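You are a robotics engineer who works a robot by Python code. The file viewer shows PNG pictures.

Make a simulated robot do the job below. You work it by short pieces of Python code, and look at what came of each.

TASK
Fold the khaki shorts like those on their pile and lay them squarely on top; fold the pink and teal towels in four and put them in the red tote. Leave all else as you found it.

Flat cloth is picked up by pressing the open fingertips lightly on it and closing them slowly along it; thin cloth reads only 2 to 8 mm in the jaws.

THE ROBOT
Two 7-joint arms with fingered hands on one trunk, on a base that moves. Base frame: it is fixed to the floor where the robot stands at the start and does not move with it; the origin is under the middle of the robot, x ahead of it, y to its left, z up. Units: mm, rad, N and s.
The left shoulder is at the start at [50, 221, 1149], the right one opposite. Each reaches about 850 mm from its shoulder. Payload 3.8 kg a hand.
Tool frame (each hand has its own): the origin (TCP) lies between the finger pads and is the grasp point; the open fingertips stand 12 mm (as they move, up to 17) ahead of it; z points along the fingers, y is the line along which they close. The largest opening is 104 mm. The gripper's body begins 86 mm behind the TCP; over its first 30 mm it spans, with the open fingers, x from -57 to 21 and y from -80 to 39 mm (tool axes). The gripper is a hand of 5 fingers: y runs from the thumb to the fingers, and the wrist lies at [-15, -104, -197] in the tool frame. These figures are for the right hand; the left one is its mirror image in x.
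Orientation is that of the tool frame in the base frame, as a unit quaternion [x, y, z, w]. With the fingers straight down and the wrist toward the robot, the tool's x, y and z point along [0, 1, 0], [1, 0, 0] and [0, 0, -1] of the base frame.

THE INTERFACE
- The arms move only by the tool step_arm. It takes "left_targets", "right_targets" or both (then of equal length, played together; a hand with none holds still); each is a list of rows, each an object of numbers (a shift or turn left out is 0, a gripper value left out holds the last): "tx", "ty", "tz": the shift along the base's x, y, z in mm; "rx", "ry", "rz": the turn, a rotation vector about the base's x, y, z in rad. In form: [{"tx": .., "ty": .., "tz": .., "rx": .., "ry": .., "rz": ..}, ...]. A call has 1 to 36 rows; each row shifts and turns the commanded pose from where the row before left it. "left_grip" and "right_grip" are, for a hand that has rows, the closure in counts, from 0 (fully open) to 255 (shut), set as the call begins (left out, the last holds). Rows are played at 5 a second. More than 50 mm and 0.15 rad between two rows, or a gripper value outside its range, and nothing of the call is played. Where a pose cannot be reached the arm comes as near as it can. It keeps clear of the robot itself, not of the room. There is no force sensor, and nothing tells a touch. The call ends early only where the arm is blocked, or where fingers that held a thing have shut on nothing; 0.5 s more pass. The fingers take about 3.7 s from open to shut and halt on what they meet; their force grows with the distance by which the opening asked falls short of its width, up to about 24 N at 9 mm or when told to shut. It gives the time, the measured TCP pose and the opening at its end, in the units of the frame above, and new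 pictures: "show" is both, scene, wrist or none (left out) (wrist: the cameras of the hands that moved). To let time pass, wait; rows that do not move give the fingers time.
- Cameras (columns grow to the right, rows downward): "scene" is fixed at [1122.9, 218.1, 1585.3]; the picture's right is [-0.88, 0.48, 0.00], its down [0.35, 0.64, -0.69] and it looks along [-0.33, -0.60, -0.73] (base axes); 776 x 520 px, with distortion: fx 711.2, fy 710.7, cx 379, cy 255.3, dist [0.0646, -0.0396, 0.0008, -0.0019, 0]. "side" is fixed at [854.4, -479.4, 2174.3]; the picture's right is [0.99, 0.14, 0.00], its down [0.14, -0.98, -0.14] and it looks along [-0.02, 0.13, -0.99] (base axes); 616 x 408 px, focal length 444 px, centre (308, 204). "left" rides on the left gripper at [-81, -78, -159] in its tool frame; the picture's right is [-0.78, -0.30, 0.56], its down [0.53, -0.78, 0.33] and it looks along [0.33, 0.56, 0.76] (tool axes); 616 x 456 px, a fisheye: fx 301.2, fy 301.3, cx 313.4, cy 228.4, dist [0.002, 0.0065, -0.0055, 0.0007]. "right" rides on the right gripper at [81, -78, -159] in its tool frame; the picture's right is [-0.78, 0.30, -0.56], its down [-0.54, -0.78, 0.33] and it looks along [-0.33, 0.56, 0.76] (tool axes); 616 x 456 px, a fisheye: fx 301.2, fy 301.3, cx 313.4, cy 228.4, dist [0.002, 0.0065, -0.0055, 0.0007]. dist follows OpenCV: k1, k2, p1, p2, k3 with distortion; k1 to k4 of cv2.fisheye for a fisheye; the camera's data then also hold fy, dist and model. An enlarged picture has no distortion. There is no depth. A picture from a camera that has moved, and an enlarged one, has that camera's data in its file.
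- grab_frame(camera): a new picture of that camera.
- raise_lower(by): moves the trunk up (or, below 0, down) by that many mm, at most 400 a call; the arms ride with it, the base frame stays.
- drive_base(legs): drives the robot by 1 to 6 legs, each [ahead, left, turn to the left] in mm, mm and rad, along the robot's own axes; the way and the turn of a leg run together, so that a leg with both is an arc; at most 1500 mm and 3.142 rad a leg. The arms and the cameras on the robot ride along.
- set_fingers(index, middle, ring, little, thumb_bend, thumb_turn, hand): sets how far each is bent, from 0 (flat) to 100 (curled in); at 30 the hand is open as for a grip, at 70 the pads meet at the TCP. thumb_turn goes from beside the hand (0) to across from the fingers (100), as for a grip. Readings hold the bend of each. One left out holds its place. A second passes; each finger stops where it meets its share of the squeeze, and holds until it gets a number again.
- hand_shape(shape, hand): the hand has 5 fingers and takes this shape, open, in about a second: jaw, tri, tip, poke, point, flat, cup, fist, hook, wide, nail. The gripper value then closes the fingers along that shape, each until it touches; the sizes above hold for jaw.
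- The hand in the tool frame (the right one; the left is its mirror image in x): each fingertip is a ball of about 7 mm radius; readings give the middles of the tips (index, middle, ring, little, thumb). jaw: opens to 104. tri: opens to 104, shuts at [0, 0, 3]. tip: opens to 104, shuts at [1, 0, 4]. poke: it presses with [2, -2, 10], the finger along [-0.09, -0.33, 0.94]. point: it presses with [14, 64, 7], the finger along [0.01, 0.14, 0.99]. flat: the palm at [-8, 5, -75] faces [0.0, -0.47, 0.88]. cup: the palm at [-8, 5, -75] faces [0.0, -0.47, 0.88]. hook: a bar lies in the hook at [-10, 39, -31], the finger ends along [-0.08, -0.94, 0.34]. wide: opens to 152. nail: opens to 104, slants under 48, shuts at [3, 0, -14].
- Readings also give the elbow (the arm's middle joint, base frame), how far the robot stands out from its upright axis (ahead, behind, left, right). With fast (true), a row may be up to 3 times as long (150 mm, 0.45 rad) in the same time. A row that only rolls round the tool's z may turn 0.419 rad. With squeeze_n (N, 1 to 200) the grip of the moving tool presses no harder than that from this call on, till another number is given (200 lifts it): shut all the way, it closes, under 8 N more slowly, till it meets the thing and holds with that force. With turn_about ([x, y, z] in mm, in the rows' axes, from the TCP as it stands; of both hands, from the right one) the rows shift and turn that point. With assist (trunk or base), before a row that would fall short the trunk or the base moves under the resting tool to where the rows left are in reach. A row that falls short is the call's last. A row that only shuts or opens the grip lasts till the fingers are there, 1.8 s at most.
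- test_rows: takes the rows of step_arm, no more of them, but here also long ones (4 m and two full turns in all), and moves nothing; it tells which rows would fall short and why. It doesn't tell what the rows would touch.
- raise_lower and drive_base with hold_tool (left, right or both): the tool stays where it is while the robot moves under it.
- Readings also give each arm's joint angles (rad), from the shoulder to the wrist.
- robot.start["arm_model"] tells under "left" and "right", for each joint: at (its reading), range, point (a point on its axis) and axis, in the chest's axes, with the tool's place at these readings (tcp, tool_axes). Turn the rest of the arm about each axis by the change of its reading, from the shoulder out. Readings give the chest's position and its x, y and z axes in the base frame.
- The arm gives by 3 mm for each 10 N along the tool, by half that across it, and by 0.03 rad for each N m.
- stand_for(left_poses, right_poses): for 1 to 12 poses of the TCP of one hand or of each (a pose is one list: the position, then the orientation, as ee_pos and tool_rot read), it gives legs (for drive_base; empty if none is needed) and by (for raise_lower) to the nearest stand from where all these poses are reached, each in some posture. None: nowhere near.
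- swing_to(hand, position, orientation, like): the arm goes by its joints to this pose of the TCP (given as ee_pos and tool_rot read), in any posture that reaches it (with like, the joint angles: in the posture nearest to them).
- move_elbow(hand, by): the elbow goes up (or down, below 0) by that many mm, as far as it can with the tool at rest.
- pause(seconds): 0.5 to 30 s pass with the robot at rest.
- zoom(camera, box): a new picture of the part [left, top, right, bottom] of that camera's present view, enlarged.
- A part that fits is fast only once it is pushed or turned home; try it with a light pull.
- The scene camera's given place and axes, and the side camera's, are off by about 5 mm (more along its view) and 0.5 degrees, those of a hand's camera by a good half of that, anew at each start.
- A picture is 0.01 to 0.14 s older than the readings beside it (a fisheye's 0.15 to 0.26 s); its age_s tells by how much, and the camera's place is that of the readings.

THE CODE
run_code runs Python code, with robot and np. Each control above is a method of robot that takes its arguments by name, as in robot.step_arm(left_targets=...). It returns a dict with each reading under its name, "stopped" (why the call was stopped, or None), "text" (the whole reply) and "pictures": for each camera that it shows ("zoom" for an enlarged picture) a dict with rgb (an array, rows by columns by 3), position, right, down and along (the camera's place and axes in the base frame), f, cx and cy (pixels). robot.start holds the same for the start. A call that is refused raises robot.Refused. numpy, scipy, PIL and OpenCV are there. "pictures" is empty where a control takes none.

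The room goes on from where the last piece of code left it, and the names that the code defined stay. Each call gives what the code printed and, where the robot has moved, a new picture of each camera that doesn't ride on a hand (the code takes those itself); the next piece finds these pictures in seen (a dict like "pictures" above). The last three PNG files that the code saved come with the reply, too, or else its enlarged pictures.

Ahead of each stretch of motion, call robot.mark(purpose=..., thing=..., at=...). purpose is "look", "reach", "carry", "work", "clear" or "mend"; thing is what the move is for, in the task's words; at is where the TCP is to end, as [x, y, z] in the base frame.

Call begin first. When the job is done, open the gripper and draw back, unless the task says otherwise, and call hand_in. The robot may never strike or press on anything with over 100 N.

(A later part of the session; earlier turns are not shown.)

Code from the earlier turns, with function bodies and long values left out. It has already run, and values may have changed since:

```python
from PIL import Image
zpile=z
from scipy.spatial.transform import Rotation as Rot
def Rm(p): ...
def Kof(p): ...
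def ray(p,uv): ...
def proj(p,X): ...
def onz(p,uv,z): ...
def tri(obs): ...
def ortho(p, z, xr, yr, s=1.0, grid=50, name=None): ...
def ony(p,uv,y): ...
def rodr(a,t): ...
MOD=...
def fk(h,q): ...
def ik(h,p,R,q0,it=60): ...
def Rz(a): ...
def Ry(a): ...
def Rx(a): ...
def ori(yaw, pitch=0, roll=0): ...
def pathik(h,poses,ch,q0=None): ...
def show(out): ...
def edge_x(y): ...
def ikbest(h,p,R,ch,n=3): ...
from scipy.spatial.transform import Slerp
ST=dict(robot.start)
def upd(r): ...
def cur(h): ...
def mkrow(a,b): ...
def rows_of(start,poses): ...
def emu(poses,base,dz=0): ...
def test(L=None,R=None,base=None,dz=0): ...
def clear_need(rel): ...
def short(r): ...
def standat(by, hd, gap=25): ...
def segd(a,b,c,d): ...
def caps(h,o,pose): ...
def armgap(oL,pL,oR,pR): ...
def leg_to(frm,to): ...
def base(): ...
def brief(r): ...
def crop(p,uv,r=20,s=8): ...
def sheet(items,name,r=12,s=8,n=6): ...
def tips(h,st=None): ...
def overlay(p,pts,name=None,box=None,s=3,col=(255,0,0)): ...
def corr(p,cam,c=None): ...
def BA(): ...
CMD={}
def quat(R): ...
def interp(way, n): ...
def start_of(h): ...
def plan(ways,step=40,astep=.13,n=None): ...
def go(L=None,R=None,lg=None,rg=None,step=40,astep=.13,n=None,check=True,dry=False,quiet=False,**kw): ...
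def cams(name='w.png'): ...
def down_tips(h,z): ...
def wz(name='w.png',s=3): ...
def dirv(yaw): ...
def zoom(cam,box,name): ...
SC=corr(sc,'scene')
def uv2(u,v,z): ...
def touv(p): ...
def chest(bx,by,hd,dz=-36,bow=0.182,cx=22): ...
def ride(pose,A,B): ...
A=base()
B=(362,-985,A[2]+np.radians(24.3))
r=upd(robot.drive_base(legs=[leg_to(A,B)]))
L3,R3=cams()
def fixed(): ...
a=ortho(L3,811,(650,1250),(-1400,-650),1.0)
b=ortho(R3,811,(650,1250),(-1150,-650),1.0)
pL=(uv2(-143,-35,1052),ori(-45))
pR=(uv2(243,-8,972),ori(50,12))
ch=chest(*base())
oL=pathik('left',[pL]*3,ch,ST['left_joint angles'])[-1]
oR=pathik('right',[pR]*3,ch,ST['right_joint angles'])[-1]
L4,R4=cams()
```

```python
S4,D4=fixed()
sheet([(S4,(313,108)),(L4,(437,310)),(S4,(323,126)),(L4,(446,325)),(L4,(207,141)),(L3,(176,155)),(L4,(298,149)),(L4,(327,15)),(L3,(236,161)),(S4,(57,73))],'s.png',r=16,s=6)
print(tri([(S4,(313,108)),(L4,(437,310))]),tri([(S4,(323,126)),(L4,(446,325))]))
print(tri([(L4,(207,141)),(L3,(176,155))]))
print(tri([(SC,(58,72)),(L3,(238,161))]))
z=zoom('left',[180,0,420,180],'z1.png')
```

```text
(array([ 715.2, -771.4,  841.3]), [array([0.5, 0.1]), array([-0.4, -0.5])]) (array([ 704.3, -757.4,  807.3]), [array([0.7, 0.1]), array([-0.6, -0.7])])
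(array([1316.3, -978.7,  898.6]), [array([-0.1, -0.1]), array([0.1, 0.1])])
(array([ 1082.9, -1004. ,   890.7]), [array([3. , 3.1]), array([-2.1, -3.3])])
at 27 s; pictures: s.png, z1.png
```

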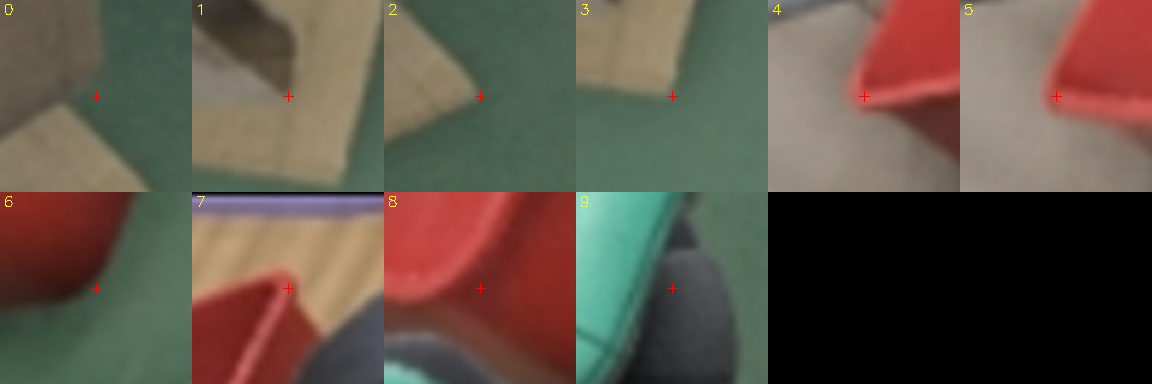

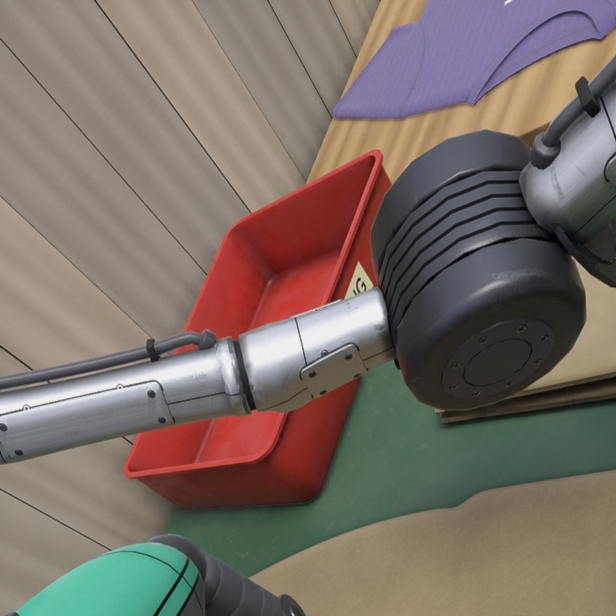

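```python
WL=[(uv2(-150,-26,1020),ori(-45)),(uv2(-149,-48,995),ori(-46)),(uv2(-147,-110,950),ori(-50,-3)),(uv2(-146,-190,882),ori(-54,-6)),(uv2(-145,-248,838),ori(-56,-8))]
WR=[(uv2(244,-10,960),ori(52,12)),(uv2(245,-22,945),ori(54,13)),(uv2(245,-55,915),ori(60,16)),(uv2(245,-105,870),ori(66,20)),(uv2(244,-142,838),ori(70,22))]
ch=chest(*base());oL=pathik('left',WL,ch,ST['left_joint angles']);oR=pathik('right',WR,ch,ST['right_joint angles'])
show(oL[-1:]+oR[-1:]);print([round(armgap(a,b,c,d)) for a,b,c,d in zip(oL,WL,oR,WR)])
def gosync(L=None,R=None,counts=None,lg=None,rg=None,check=True,quiet=False,dry=False,**kw):
    # waypoints of both hands are passed at the same rows; counts = rows per stretch
    from scipy.interpolate import PchipInterpolator
    a={};PP={}
    t=np.r_[0,np.cumsum(counts)]
    for h,w in(('left',L),('right',R)):
        if w is None: continue
        W=[start_of(h)]+[(np.array(p,float),Rr) for p,Rr in w]
        P=np.array([x[0] for x in W]); sl=Slerp(t,Rot.from_matrix([x[1] for x in W]))
        f=PchipInterpolator(t,P) if len(P)>2 else (lambda s,P=P:P[0]+(P[1]-P[0])*s/t[-1])
        PP[h]=[(np.array(f(s)),sl(s).as_matrix()) for s in range(1,t[-1]+1)]
        a[h+'_targets']=rows_of(W[0],PP[h])
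    if check or dry:
        s=short(robot.test_rows(**a))
        if dry or 'every row is in reach' not in s:
            print('TEST',s,{h:(round(max(np.linalg.norm([r['tx'],r['ty'],r['tz']]) for r in v)),round(max(np.linalg.norm([r['rx'],r['ry'],r['rz']]) for r in v),2)) for h,v in a.items()})
            if dry:return PP
            raise RuntimeError('not in reach')
    if lg is not None:a['left_grip']=lg
    if rg is not None:a['right_grip']=rg
    r=upd(robot.step_arm(**a,**kw))
    for h in PP:
        CMD[h]=PP[h][-1]
        if r['stopped']: CMD.pop(h)
    if not quiet:
        brief(r)
        for h in PP: print('  err',h,cur(h)[0]-PP[h][-1][0],np.round(Rot.from_matrix(cur(h)[1]@PP[h][-1][1].T).as_rotvec()*1000))
    return r
if min(armgap(a,b,c,d) for a,b,c,d in zip(oL,WL,oR,WR))>15:
    robot.mark(purpose='work',thing='khaki shorts',at=list(map(float,WR[-1][0])))
    gosync(L=WL,R=WR,counts=[2,2,3,4,4])
    L5,R5=cams()
    zoom('scene',[0,0,340,240],'z1.png')
```

```text
[ 1.42 -0.16 -1.49  1.52  1.26 -1.18 -0.07] 0 0.0 elb [ 510. -654. 1020.] wr [ 731. -896. 1048.]
[ 0.85  0.59  0.05  1.03  1.22 -1.1  -0.95] 0 0.0 elb [  791. -1113.   939.] wr [ 1098. -1001.   982.]
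[172, 166, 138, 96, 57]
t 30.3 stopped None base [360.7, -981.6, 0.729]
  left [761.8, -968.9, 838.0] w 2.9 bend [63.0, 65.0, 68.0, 69.0, 70.0, 100.0] q [1.468, -0.169, -1.529, 1.511, 1.309, -1.134, -0.047] elb [513.9, -651.1, 1032.9]
  right [1142.1, -836.3, 838.3] w 0.0 bend [67.0, 71.0, 72.0, 72.0, 70.0, 100.0] q [0.834, 0.553, 0.138, 1.045, 1.155, -1.138, -0.96] elb [788.0, -1103.9, 934.2]
  err left [ 0.6 -1.6  0. ] [-2.  1.  1.]
  err right [ 0.  -1.2  0.3] [ 3.  0. -3.]
at 30 s; pictures: scene, side, w.png, z1.png
```

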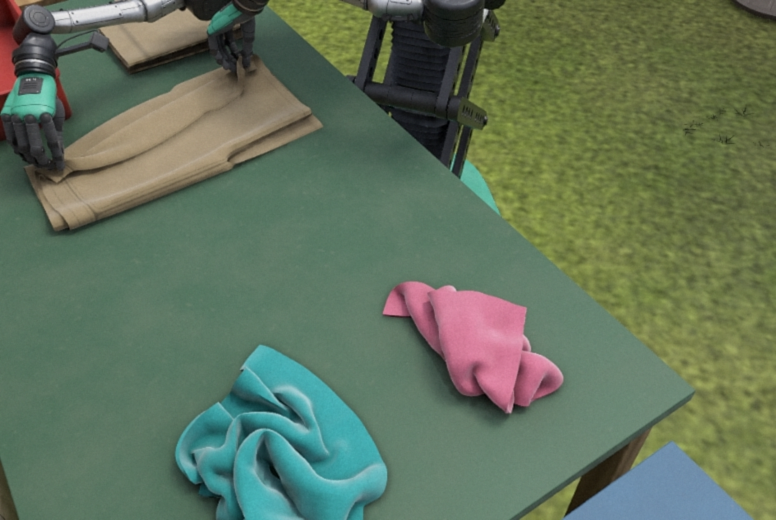

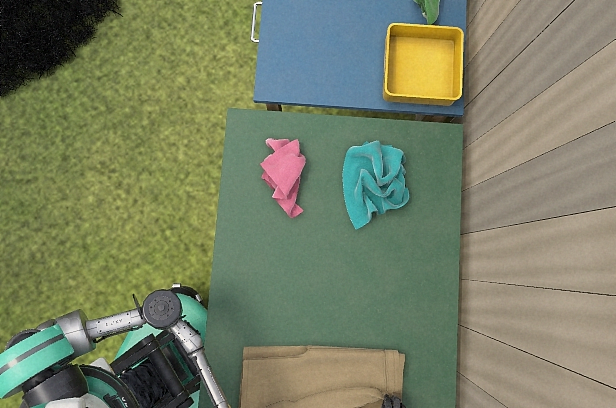

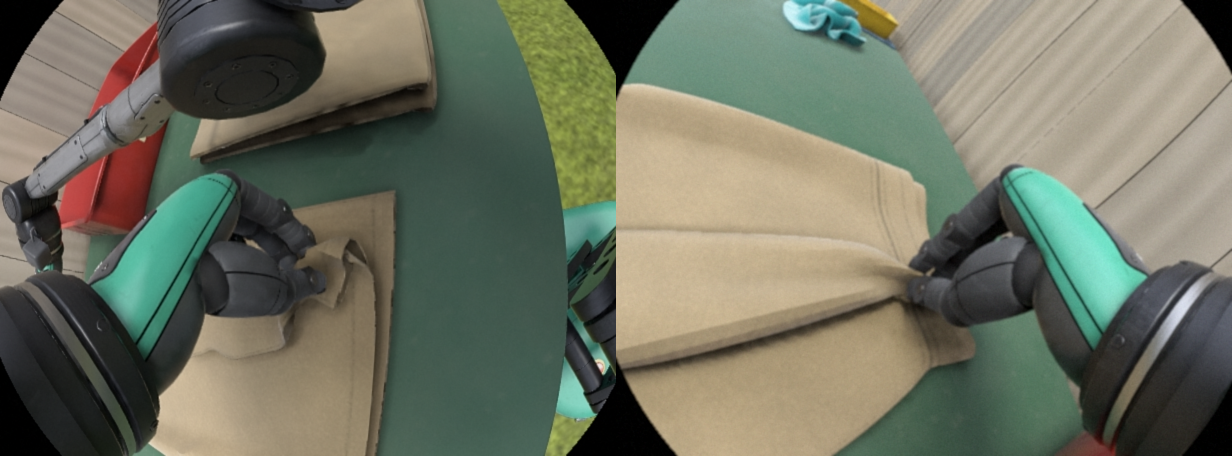

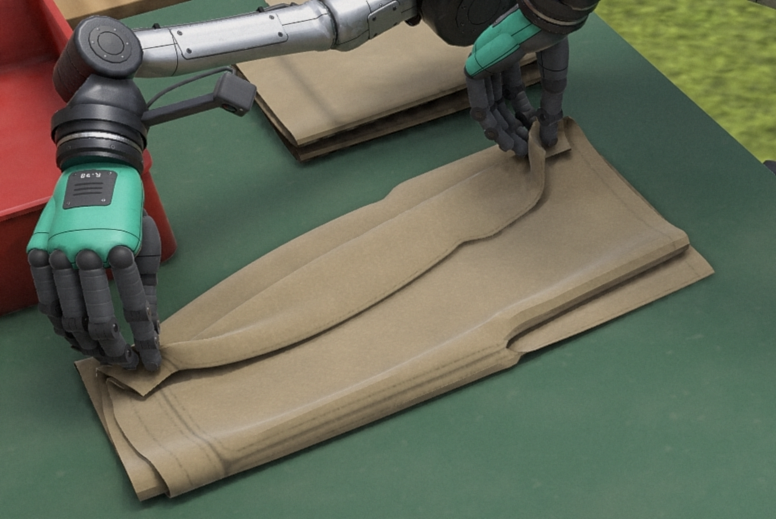

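```python
robot.mark(purpose='clear',thing='khaki shorts',at=list(map(float,uv2(240,-165,895))))
WL=[(uv2(-148,-262,838),ori(-56,-8)),(uv2(-150,-275,895),ori(-54,-4))]
WR=[(uv2(246,-155,840),ori(70,20)),(uv2(240,-165,895),ori(62,12))]
gosync(L=WL,R=WR,counts=[7,4],lg=130,rg=130)
L6,R6=cams()
zoom('scene',[0,0,340,240],'z1.png');
```

```text
t 33.0 stopped None base [360.6, -981.6, 0.729]
  left [757.8, -996.2, 895.3] w 50.7 bend [50.0, 50.0, 50.0, 51.0, 50.0, 100.0] q [1.639, -0.188, -1.527, 1.578, 1.408, -1.066, 0.093] elb [523.0, -648.9, 1081.0]
  right [1139.1, -859.9, 895.2] w 50.9 bend [51.0, 50.0, 50.0, 51.0, 50.0, 100.0] q [0.888, 0.641, 0.052, 1.211, 0.962, -1.279, -0.588] elb [801.1, -1117.1, 954.0]
  err left [-0.3 -1.6  0.3] [ 3.  2. -4.]
  err right [-0.6 -1.6  0.2] [ 4.  2. -0.]
at 33 s; pictures: scene, side, w.png, z1.png
```

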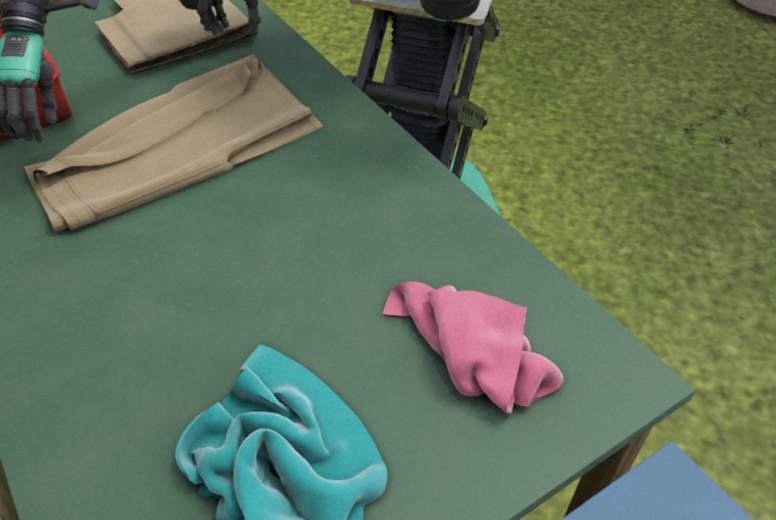

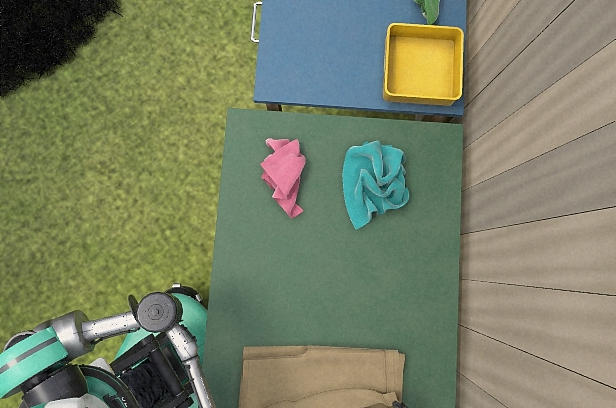

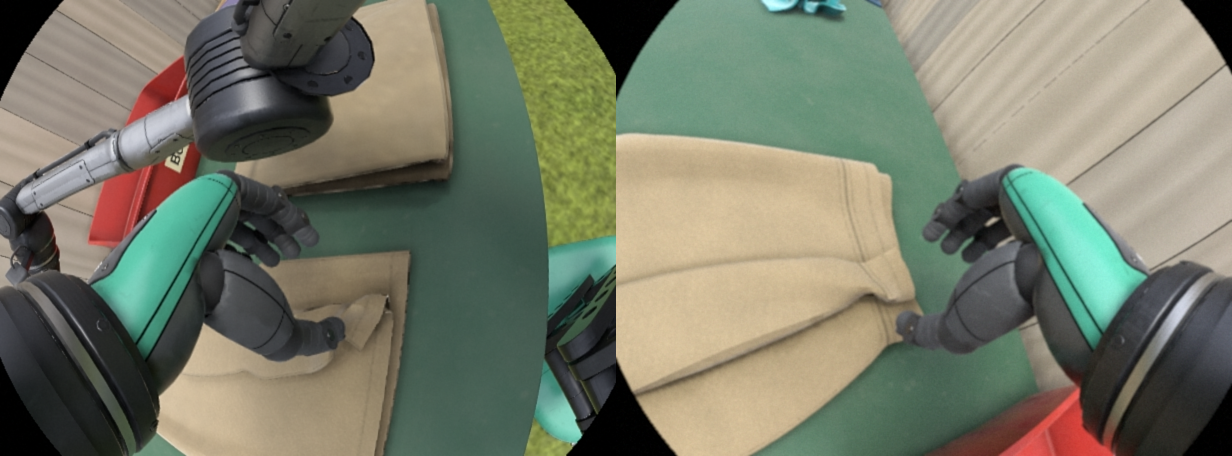

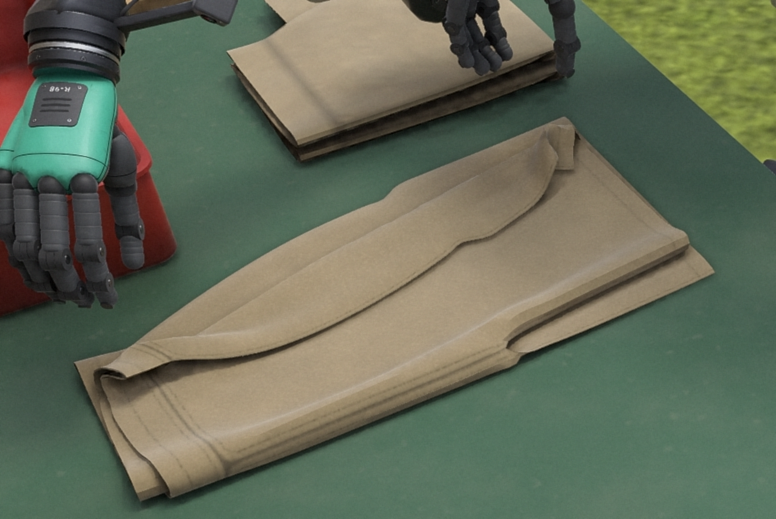

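```python
S6,D6=fixed();Z6=zoom('scene',[0,20,340,240],'z1.png')
ims=[ortho(p,824,(660,1240),(-1080,-660),1.0) for p in (Z6,R6,L6)]
Image.fromarray(np.hstack(ims)).save('o1.png')
ims=[ortho(p,812,(660,1240),(-1080,-660),1.0) for p in (Z6,R6,L6)]
Image.fromarray(np.hstack(ims)).save('o2.png')
```

```text
at 33 s; pictures: z1.png, o1.png, o2.png
```

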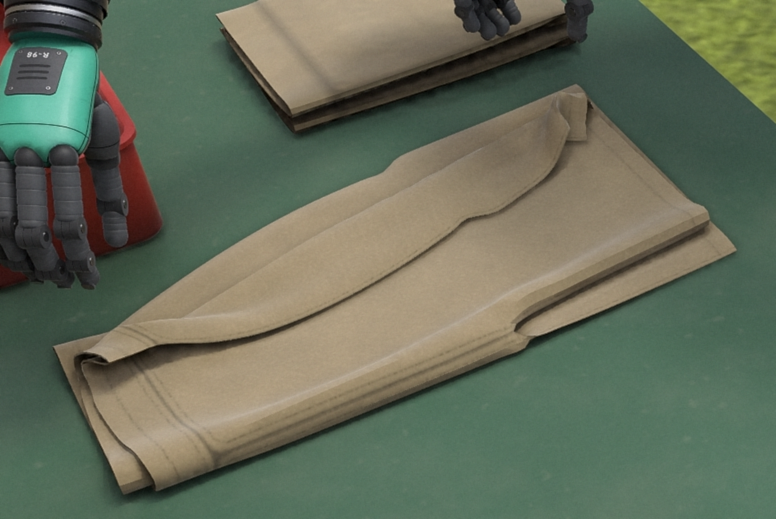

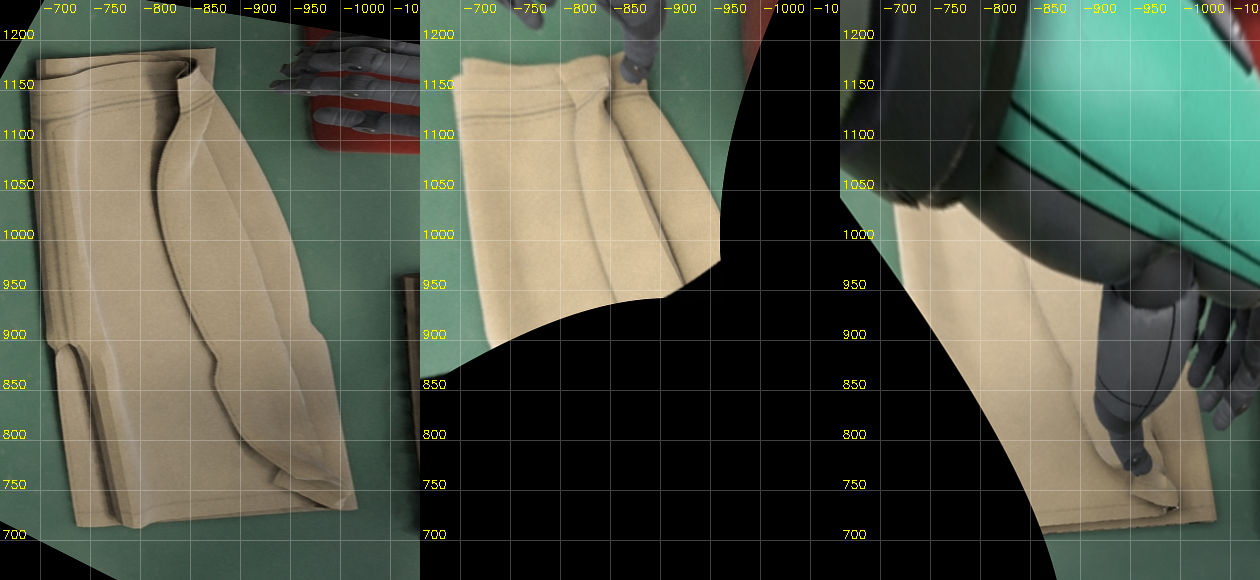

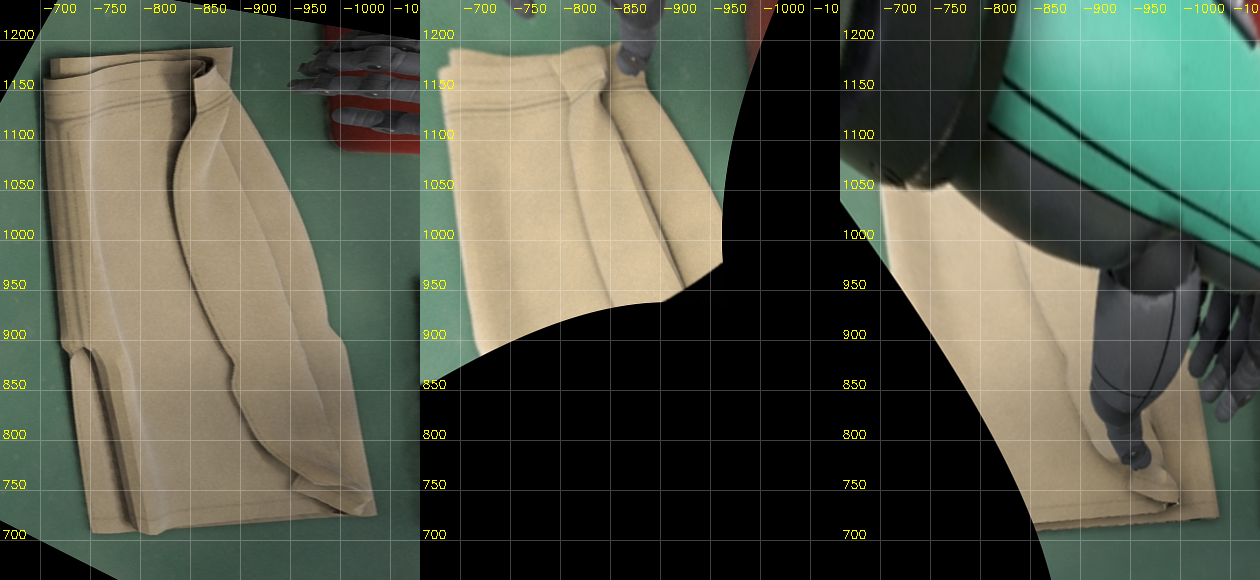

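```python
yw=106;d=-dirv(yw)
F0=np.array([965,-838,0.])-24*d   # where the middle fingertip starts
def tcp_for(F,z,pitch): 
    R=ori(yw,pitch); return (F+[0,0,z]-R@np.array([-8,59,4.]),R)
WR=[(tcp_for(F0+[25,5,0],872,-4)[0],ori(98,-2)),tcp_for(F0,821,-4),tcp_for(F0+65*d,821,-4),tcp_for(F0+120*d,830,-4),tcp_for(F0+165*d,834,-4),tcp_for(F0+175*d,880,-4)]
WL=[([770,-800,925],ori(-25)),([810,-740,925],ori(-8))]+[([810,-740,925],ori(-8))]*4
ch=chest(*base());oL=pathik('left',WL,ch,ST['left_joint angles']);oR=pathik('right',WR,ch,ST['right_joint angles'])
show(oR);print([round(armgap(a,b,c,d_)) for a,b,c,d_ in zip(oL,WL,oR,WR)]);print([w[0] for w in WR])
robot.mark(purpose='mend',thing='khaki shorts',at=list(map(float,WR[1][0])))
gosync(L=WL[:2],R=WR[:2],counts=[7,4],lg=30,rg=0)
P=cams();zoom('scene',[0,20,340,240],'z1.png');
```

```text
[ 0.76  0.77 -0.11  1.53  1.28 -1.64 -0.79] 0 0.0 elb [  792. -1161.   950.] wr [1020. -963. 1081.]
[ 0.67  0.82 -0.2   1.56  1.35 -1.56 -0.91] 0 0.0 elb [  783. -1182.   945.] wr [1006. -956. 1033.]
[ 0.55  0.99 -0.13  1.55  1.5  -1.52 -1.02] 0 0.0 elb [  778. -1228.   968.] wr [ 1024. -1019.  1033.]
[ 0.44  1.12 -0.05  1.51  1.64 -1.51 -1.12] 0 0.0 elb [  774. -1261.   994.] wr [ 1039. -1072.  1042.]
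[ 0.33  1.22  0.02  1.46  1.74 -1.5  -1.22] 0 0.0 elb [  769. -1281.  1016.] wr [ 1052. -1115.  1046.]
[ 0.36  1.31  0.03  1.46  1.83 -1.54 -1.19] 0 0.0 elb [  773. -1288.  1042.] wr [ 1054. -1125.  1092.]
[158, 138, 193, 242, 267, 267]
[array([ 991.8, -868.4,  880.1]), array([ 966.8, -873.4,  829.1]), array([ 984.8, -935.9,  829.1]), array([ 999.9, -988.8,  838.1]), array([ 1012.3, -1032.1,   842.1]), array([ 1015.1, -1041.7,   888.1])]
t 35.7 stopped None base [360.7, -981.5, 0.729]
  left [810.6, -741.6, 925.6] w 92.7 bend [34.0, 35.0, 35.0, 35.0, 35.0, 98.0] q [1.689, 0.312, -1.475, 1.703, 1.18, -1.096, 0.586] elb [431.2, -537.0, 1097.1]
  right [967.0, -874.7, 829.4] w 97.5 bend [30.0, 30.0, 30.0, 30.0, 35.0, 97.0] q [0.628, 0.703, -0.052, 1.569, 1.227, -1.67, -0.939] elb [771.9, -1159.7, 922.9]
  err left [ 0.6 -1.6  0.6] [-0. -3.  2.]
  err right [ 0.2 -1.3  0.3] [ 0.  6. -4.]
at 36 s; pictures: scene, side, w.png, z1.png
```

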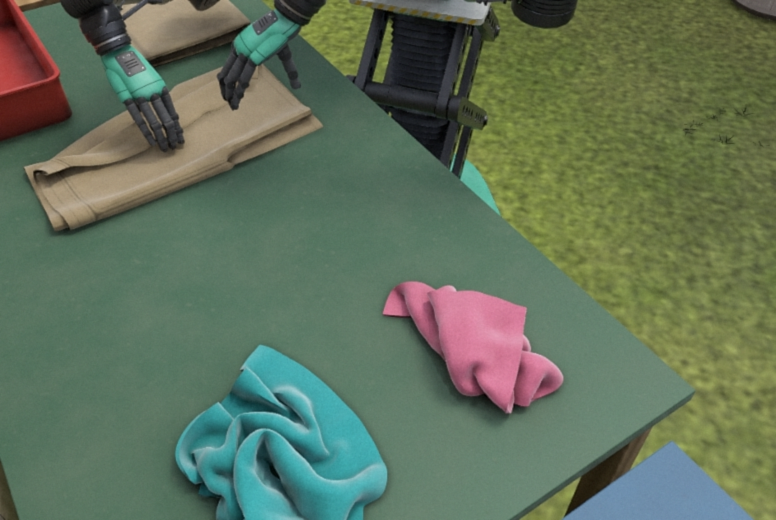

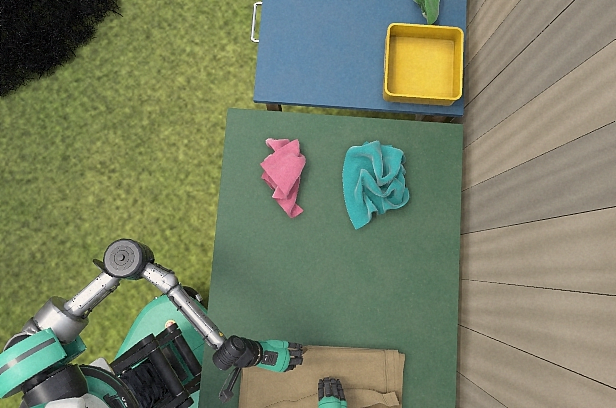

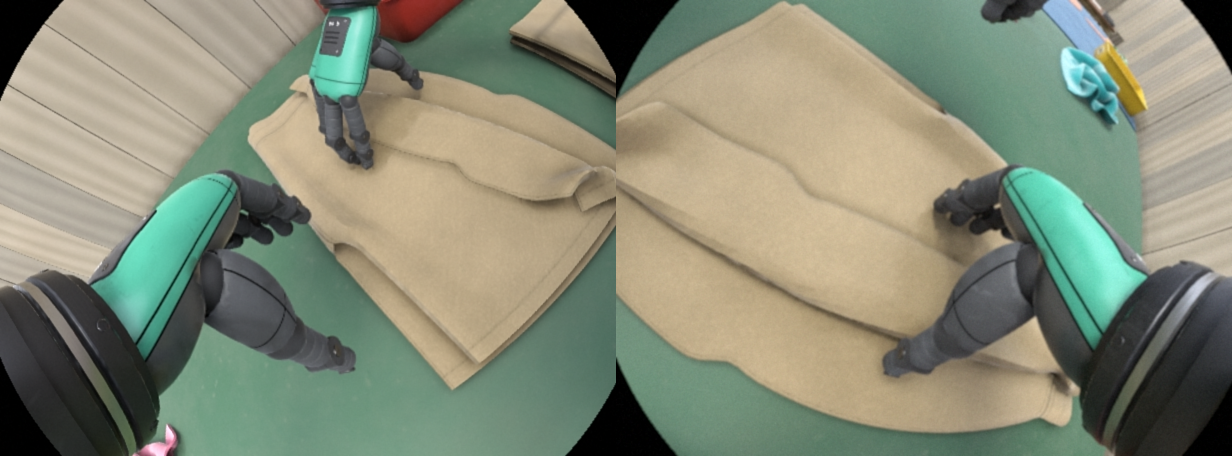

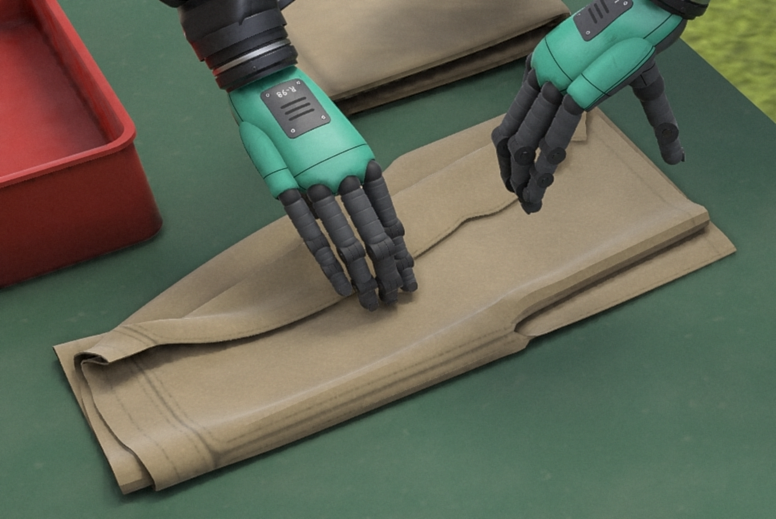

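```python
L7,R7=P
robot.mark(purpose='mend',thing='khaki shorts',at=list(map(float,WR[4][0])))
gosync(R=WR[2:5],counts=[5,4,3])
P=cams();zoom('scene',[0,20,340,240],'z1.png');
```

```text
t 39.0 stopped None base [360.7, -981.6, 0.729]
  left [810.3, -741.9, 925.6] w 92.7 bend [34.0, 35.0, 35.0, 35.0, 35.0, 98.0] q [1.689, 0.312, -1.475, 1.705, 1.18, -1.096, 0.586] elb [431.1, -536.1, 1097.0]
  right [1012.3, -1033.7, 842.4] w 97.5 bend [30.0, 30.0, 30.0, 30.0, 35.0, 97.0] q [0.389, 0.916, 0.283, 1.464, 1.408, -1.77, -1.223] elb [760.1, -1237.2, 951.0]
  err right [-0.  -1.6  0.3] [ 5.  0. -4.]
at 40 s; pictures: scene, side, w.png, z1.png
```

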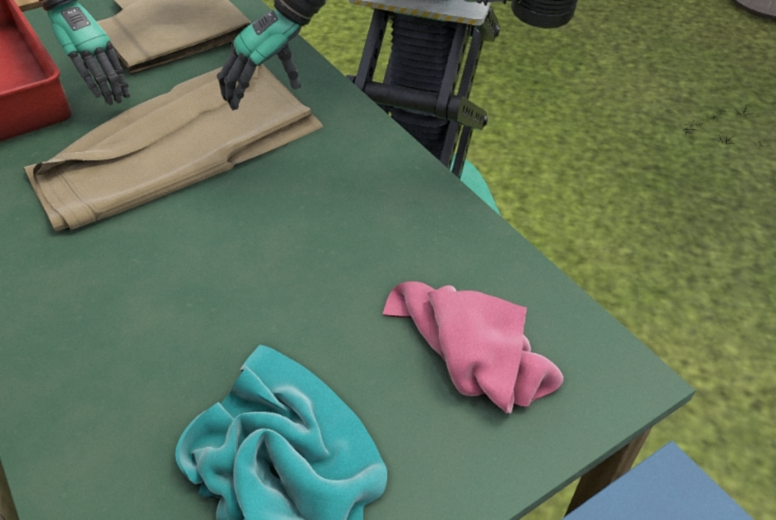

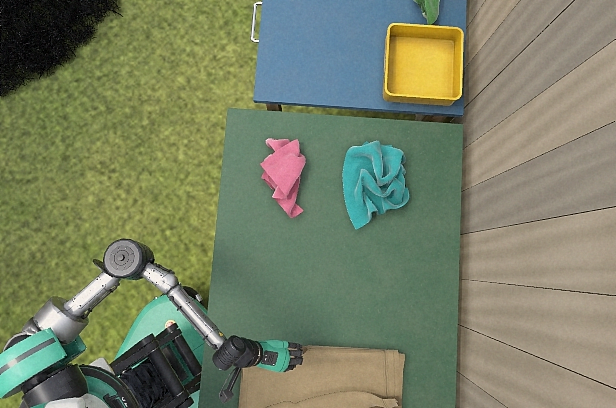

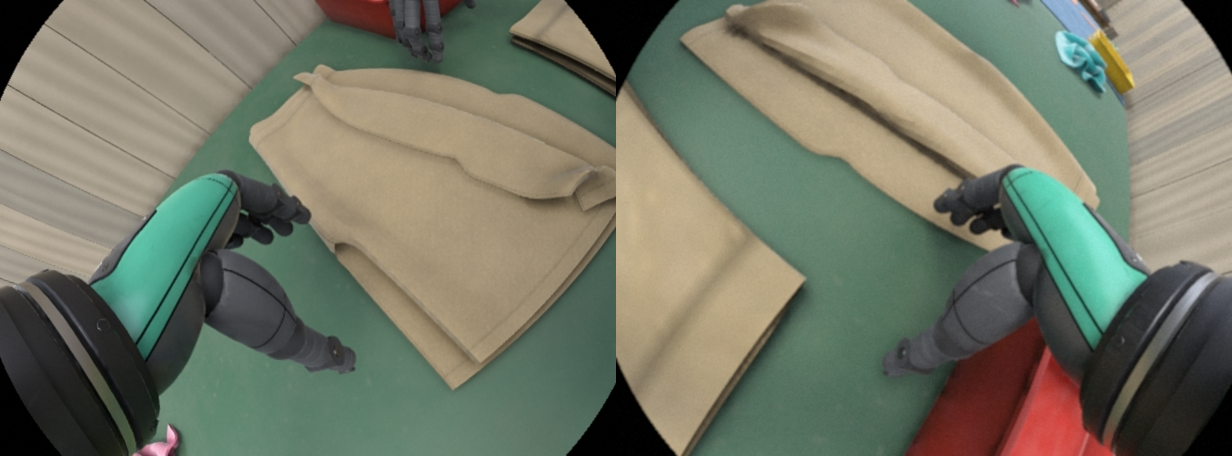

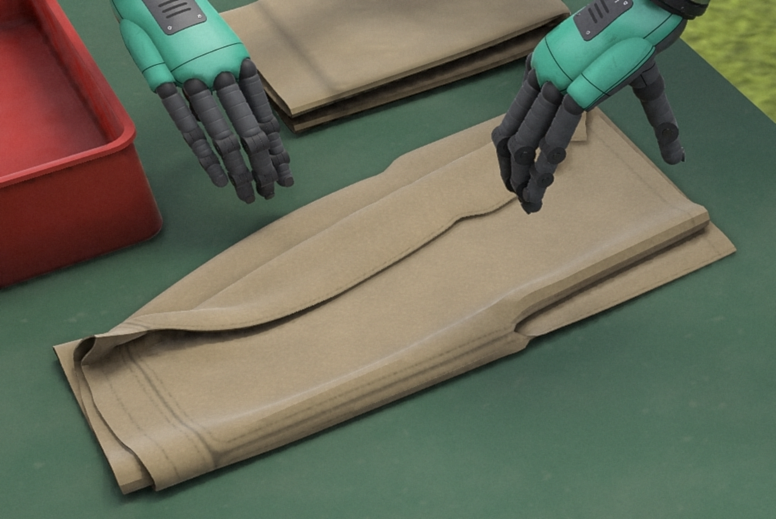

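```python
L8,R8=P
Z8=zoom('scene',[0,20,340,240],'z1.png')
ims=[ortho(p,819,(660,1240),(-1080,-660),1.0) for p in (Z8,R8,L8)]
Image.fromarray(np.hstack(ims)).save('o1.png')
zoom('left',[480,120,616,260],'z2.png')
print(tri([(R8,(190,279)),(L8,(510,30)),(SC,(128,66))]))
```

```text
(array([  958.8, -1086.2,   826.3]), [array([0.2, 2.1]), array([-0.8, -0.6]), array([1.2, 0.1])])
at 42 s; pictures: z1.png, o1.png, z2.png
```

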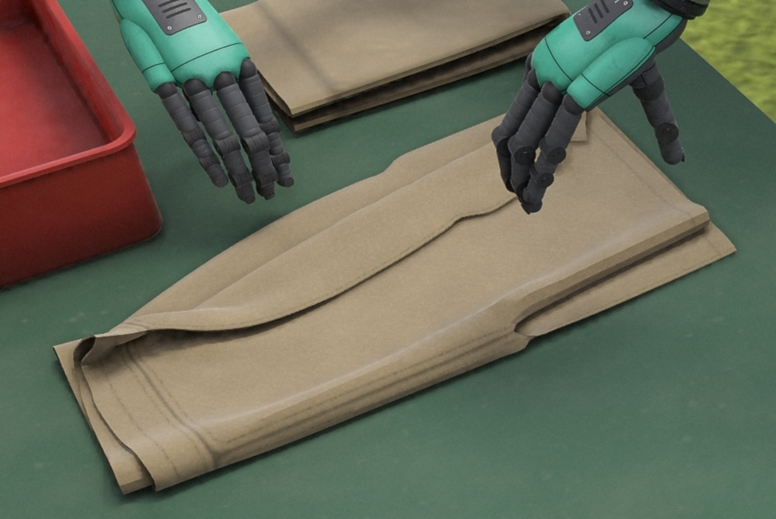

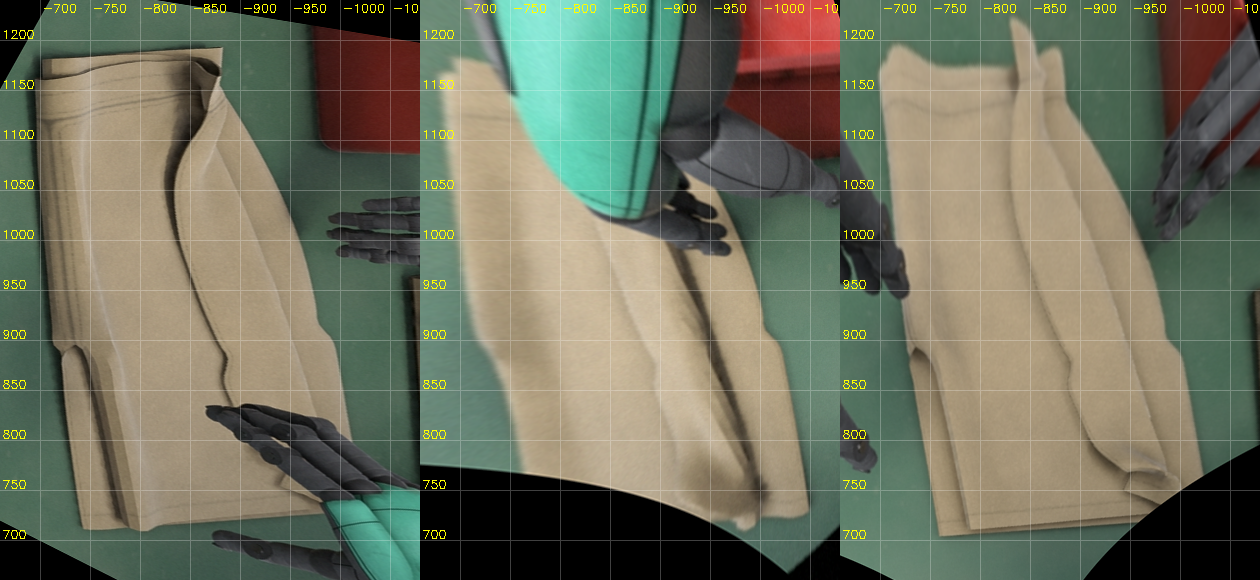

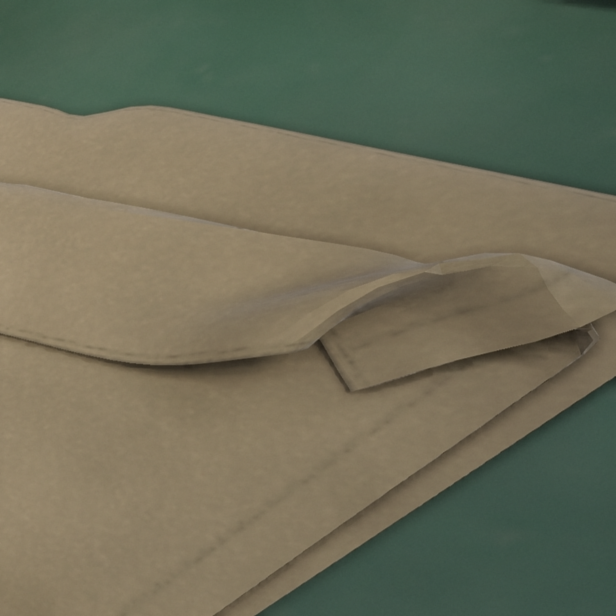

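```python
G=np.array([885,-897,0.])
robot.mark(purpose='mend',thing='khaki shorts',at=[885,-897,822])
gosync(R=[([975,-1000,868],ori(80)),(G+[8,-8,856],ori(26)),(G+[0,0,823],ori(20))],counts=[4,8,4],rg=10)
print(ST['right_fingertips'])
P=cams();zoom('scene',[0,20,340,240],'z1.png');
```

```text
t 44.7 stopped stopped in row 9 (right hand): the arm was blocked; the commanded pose is now the measured one base [360.5, -981.5, 0.729]
  left [810.0, -741.5, 925.1] w 92.7 bend [34.0, 35.0, 35.0, 35.0, 35.0, 98.0] q [1.691, 0.312, -1.475, 1.705, 1.18, -1.098, 0.586] elb [431.1, -536.0, 1095.9]
  right [937.4, -960.1, 866.6] w 99.2 bend [32.0, 31.0, 32.0, 32.0, 32.0, 97.0] q [0.093, 0.661, 0.45, 2.159, 0.942, -1.567, -0.173] elb [686.0, -1239.9, 887.1]
  err right [ 52.4 -63.1  43.6] [ -3.  -1. 662.]
[[6.0, 57.0, 3.0], [-11.1, 56.4, 4.7], [-28.0, 57.2, 0.4], [-42.8, 56.2, -19.2], [0.2, -57.7, 2.0]]
at 45 s; pictures: scene, side, w.png, z1.png
```

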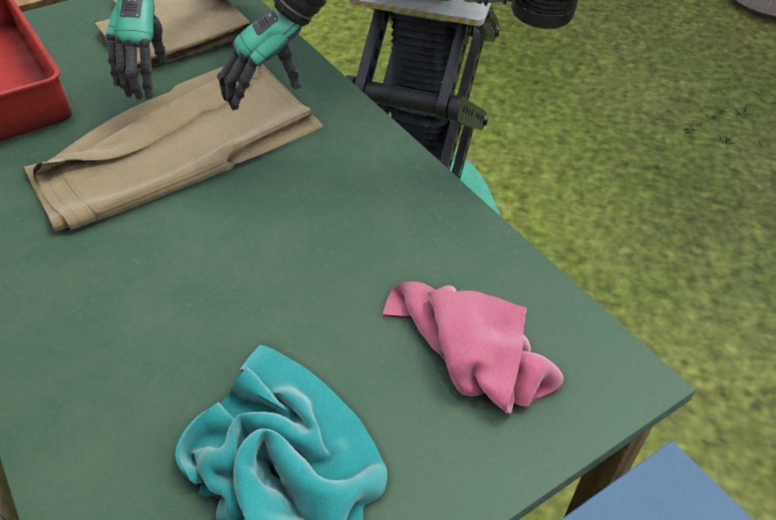

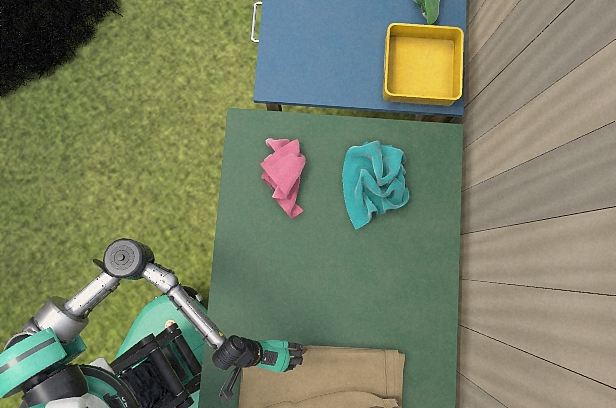

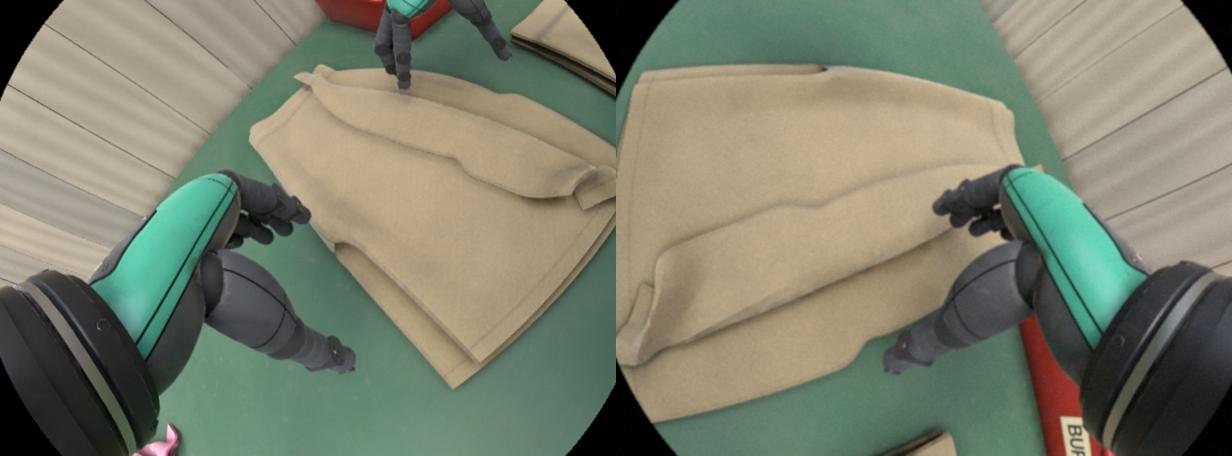

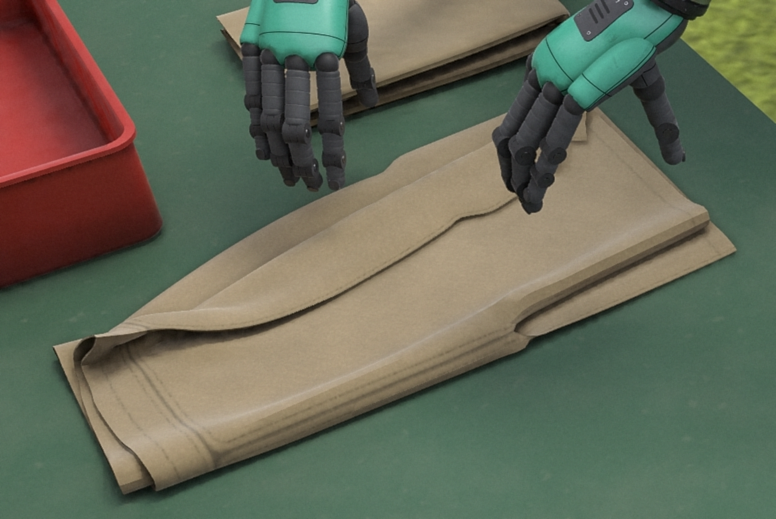

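```python
R9=P[1]
robot.mark(purpose='mend',thing='khaki shorts',at=[937,-960,867])
r=upd(robot.move_elbow(hand='right',by=140));brief(r);CMD.clear()
zp=zoom('scene',[70,0,290,110],'z1.png')
Image.fromarray(np.vstack([zpile['rgb'],zp['rgb']])).save('z1.png')
```

```text
t 46.1 stopped None base [360.7, -981.5, 0.729]
  left [810.4, -741.6, 924.7] w 92.7 bend [34.0, 35.0, 35.0, 35.0, 35.0, 98.0] q [1.693, 0.312, -1.473, 1.707, 1.18, -1.1, 0.586] elb [431.1, -536.0, 1095.9]
  right [938.4, -960.7, 865.9] w 99.2 bend [32.0, 31.0, 32.0, 32.0, 32.0, 97.0] q [-0.463, 1.222, 0.646, 2.157, 1.264, -1.061, 0.089] elb [719.3, -1331.8, 1029.8]
at 46 s; pictures: scene, side, z1.png
```

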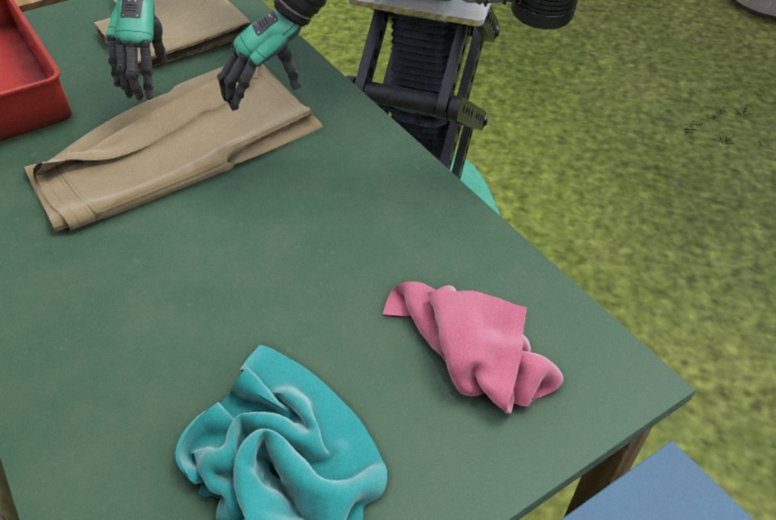

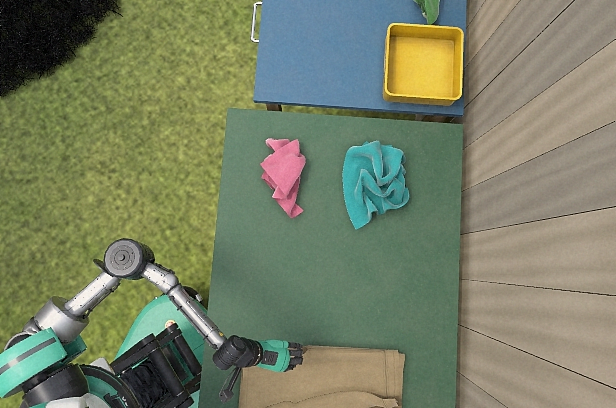

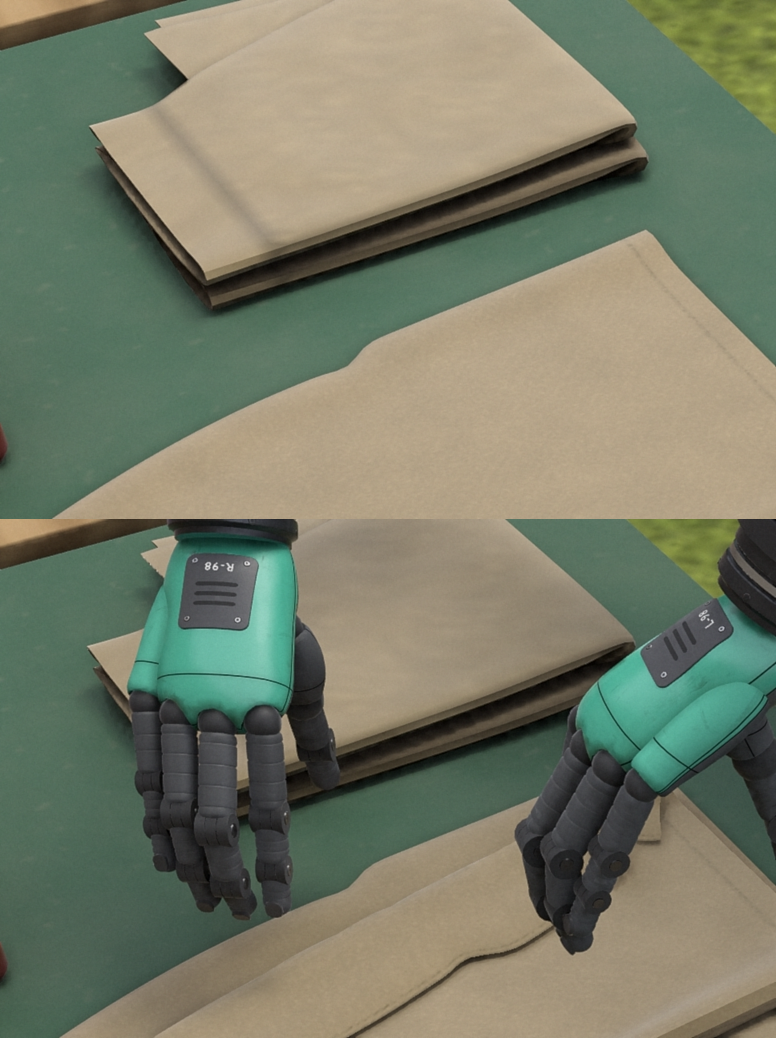

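```python
def chest_now():
    return np.array(ST['chest position'],float),Rot.from_matrix(np.array(ST['chest axes']).T).as_matrix()
def track(h,poses,q0,ch,W=np.ones(7)):
    q=np.array(q0,float);out=[];m=MOD[h]
    for p,R in poses:
        pc=ch[1].T@(np.array(p,float)-ch[0]);Rc=ch[1].T@R
        for k in range(12):
            x,Rx_,P,A=fk(h,q);e=np.r_[(pc-x)/300,Rot.from_matrix(Rc@Rx_.T).as_rotvec()]
            if np.linalg.norm(e)<1e-3:break
            J=np.r_[np.cross(A,x-P).T/300,A.T]*W
            q=np.clip(q+W*(J.T@np.linalg.solve(J@J.T+1e-3*np.eye(6),e)),m['rng'][:,0],m['rng'][:,1])
        x,Rx_,P,A=fk(h,q);out.append((q.copy(),np.linalg.norm(pc-x),0,P@ch[1].T+ch[0]))
    return out
pp=interp([(np.array([1012.3,-1033.7,842.4]),ori(106,-4)),(np.array([975,-1000,868.]),ori(80)),(np.array([937.4,-960.1,866.6]),ori(58))],12)
show(track('right',pp,[0.389,0.916,0.283,1.464,1.408,-1.77,-1.223],chest_now())[-1:])
pp=interp([(np.array([966.8,-873.4,829.1]),ori(106,-4)),(np.array([1012.3,-1033.7,842.4]),ori(106,-4))],12)
show(track('right',pp,[0.628,0.703,-0.052,1.569,1.227,-1.67,-0.939],chest_now())[-1:])
def forecast(PP):
    O={h:track(h,PP[h],ST[h+'_joint angles'],chest_now()) for h in PP}
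    for h,o in O.items():
        i=np.argmin([x[3][3][2] for x in o]); print(' ',h,'lowest elbow',o[i][3][3].round(),'row',i,'end q',np.array2string(o[-1][0],precision=2),'end elbow',o[-1][3][3].round())
    n=len(list(O.values())[0])
    for h in('left','right'):
        if h not in O: PP=dict(PP);PP[h]=[cur(h)]*n;O[h]=track(h,PP[h],ST[h+'_joint angles'],chest_now())
    print('  arm gap',round(min(armgap(O['left'][i],PP['left'][i],O['right'][i],PP['right'][i]) for i in range(n))))
W1=[(G+[8,-8,856],ori(28)),(G+[0,0,823],ori(22))]
forecast(gosync(R=W1+[(G+115*dirv(-70)+[0,0,823],ori(22))],counts=[5,4,6],dry=True))
```

```text
[ 0.08  0.67  0.45  2.16  0.96 -1.56 -0.17] 0 0 elb [  687. -1243.   889.] wr [  895. -1057.  1064.]
[ 0.4   0.92  0.28  1.47  1.4  -1.78 -1.22] 0 0 elb [  760. -1236.   949.] wr [ 1051. -1117.  1047.]
TEST every row is in reach {'right_targets': (31, np.float64(0.1))}
  right lowest elbow [  675. -1346.   999.] row 14 end q [-0.58  1.05  0.61  2.35  0.69 -1.21  0.83] end elbow [  675. -1346.   999.]
  arm gap 60
at 46 s; pictures: scene, side
```

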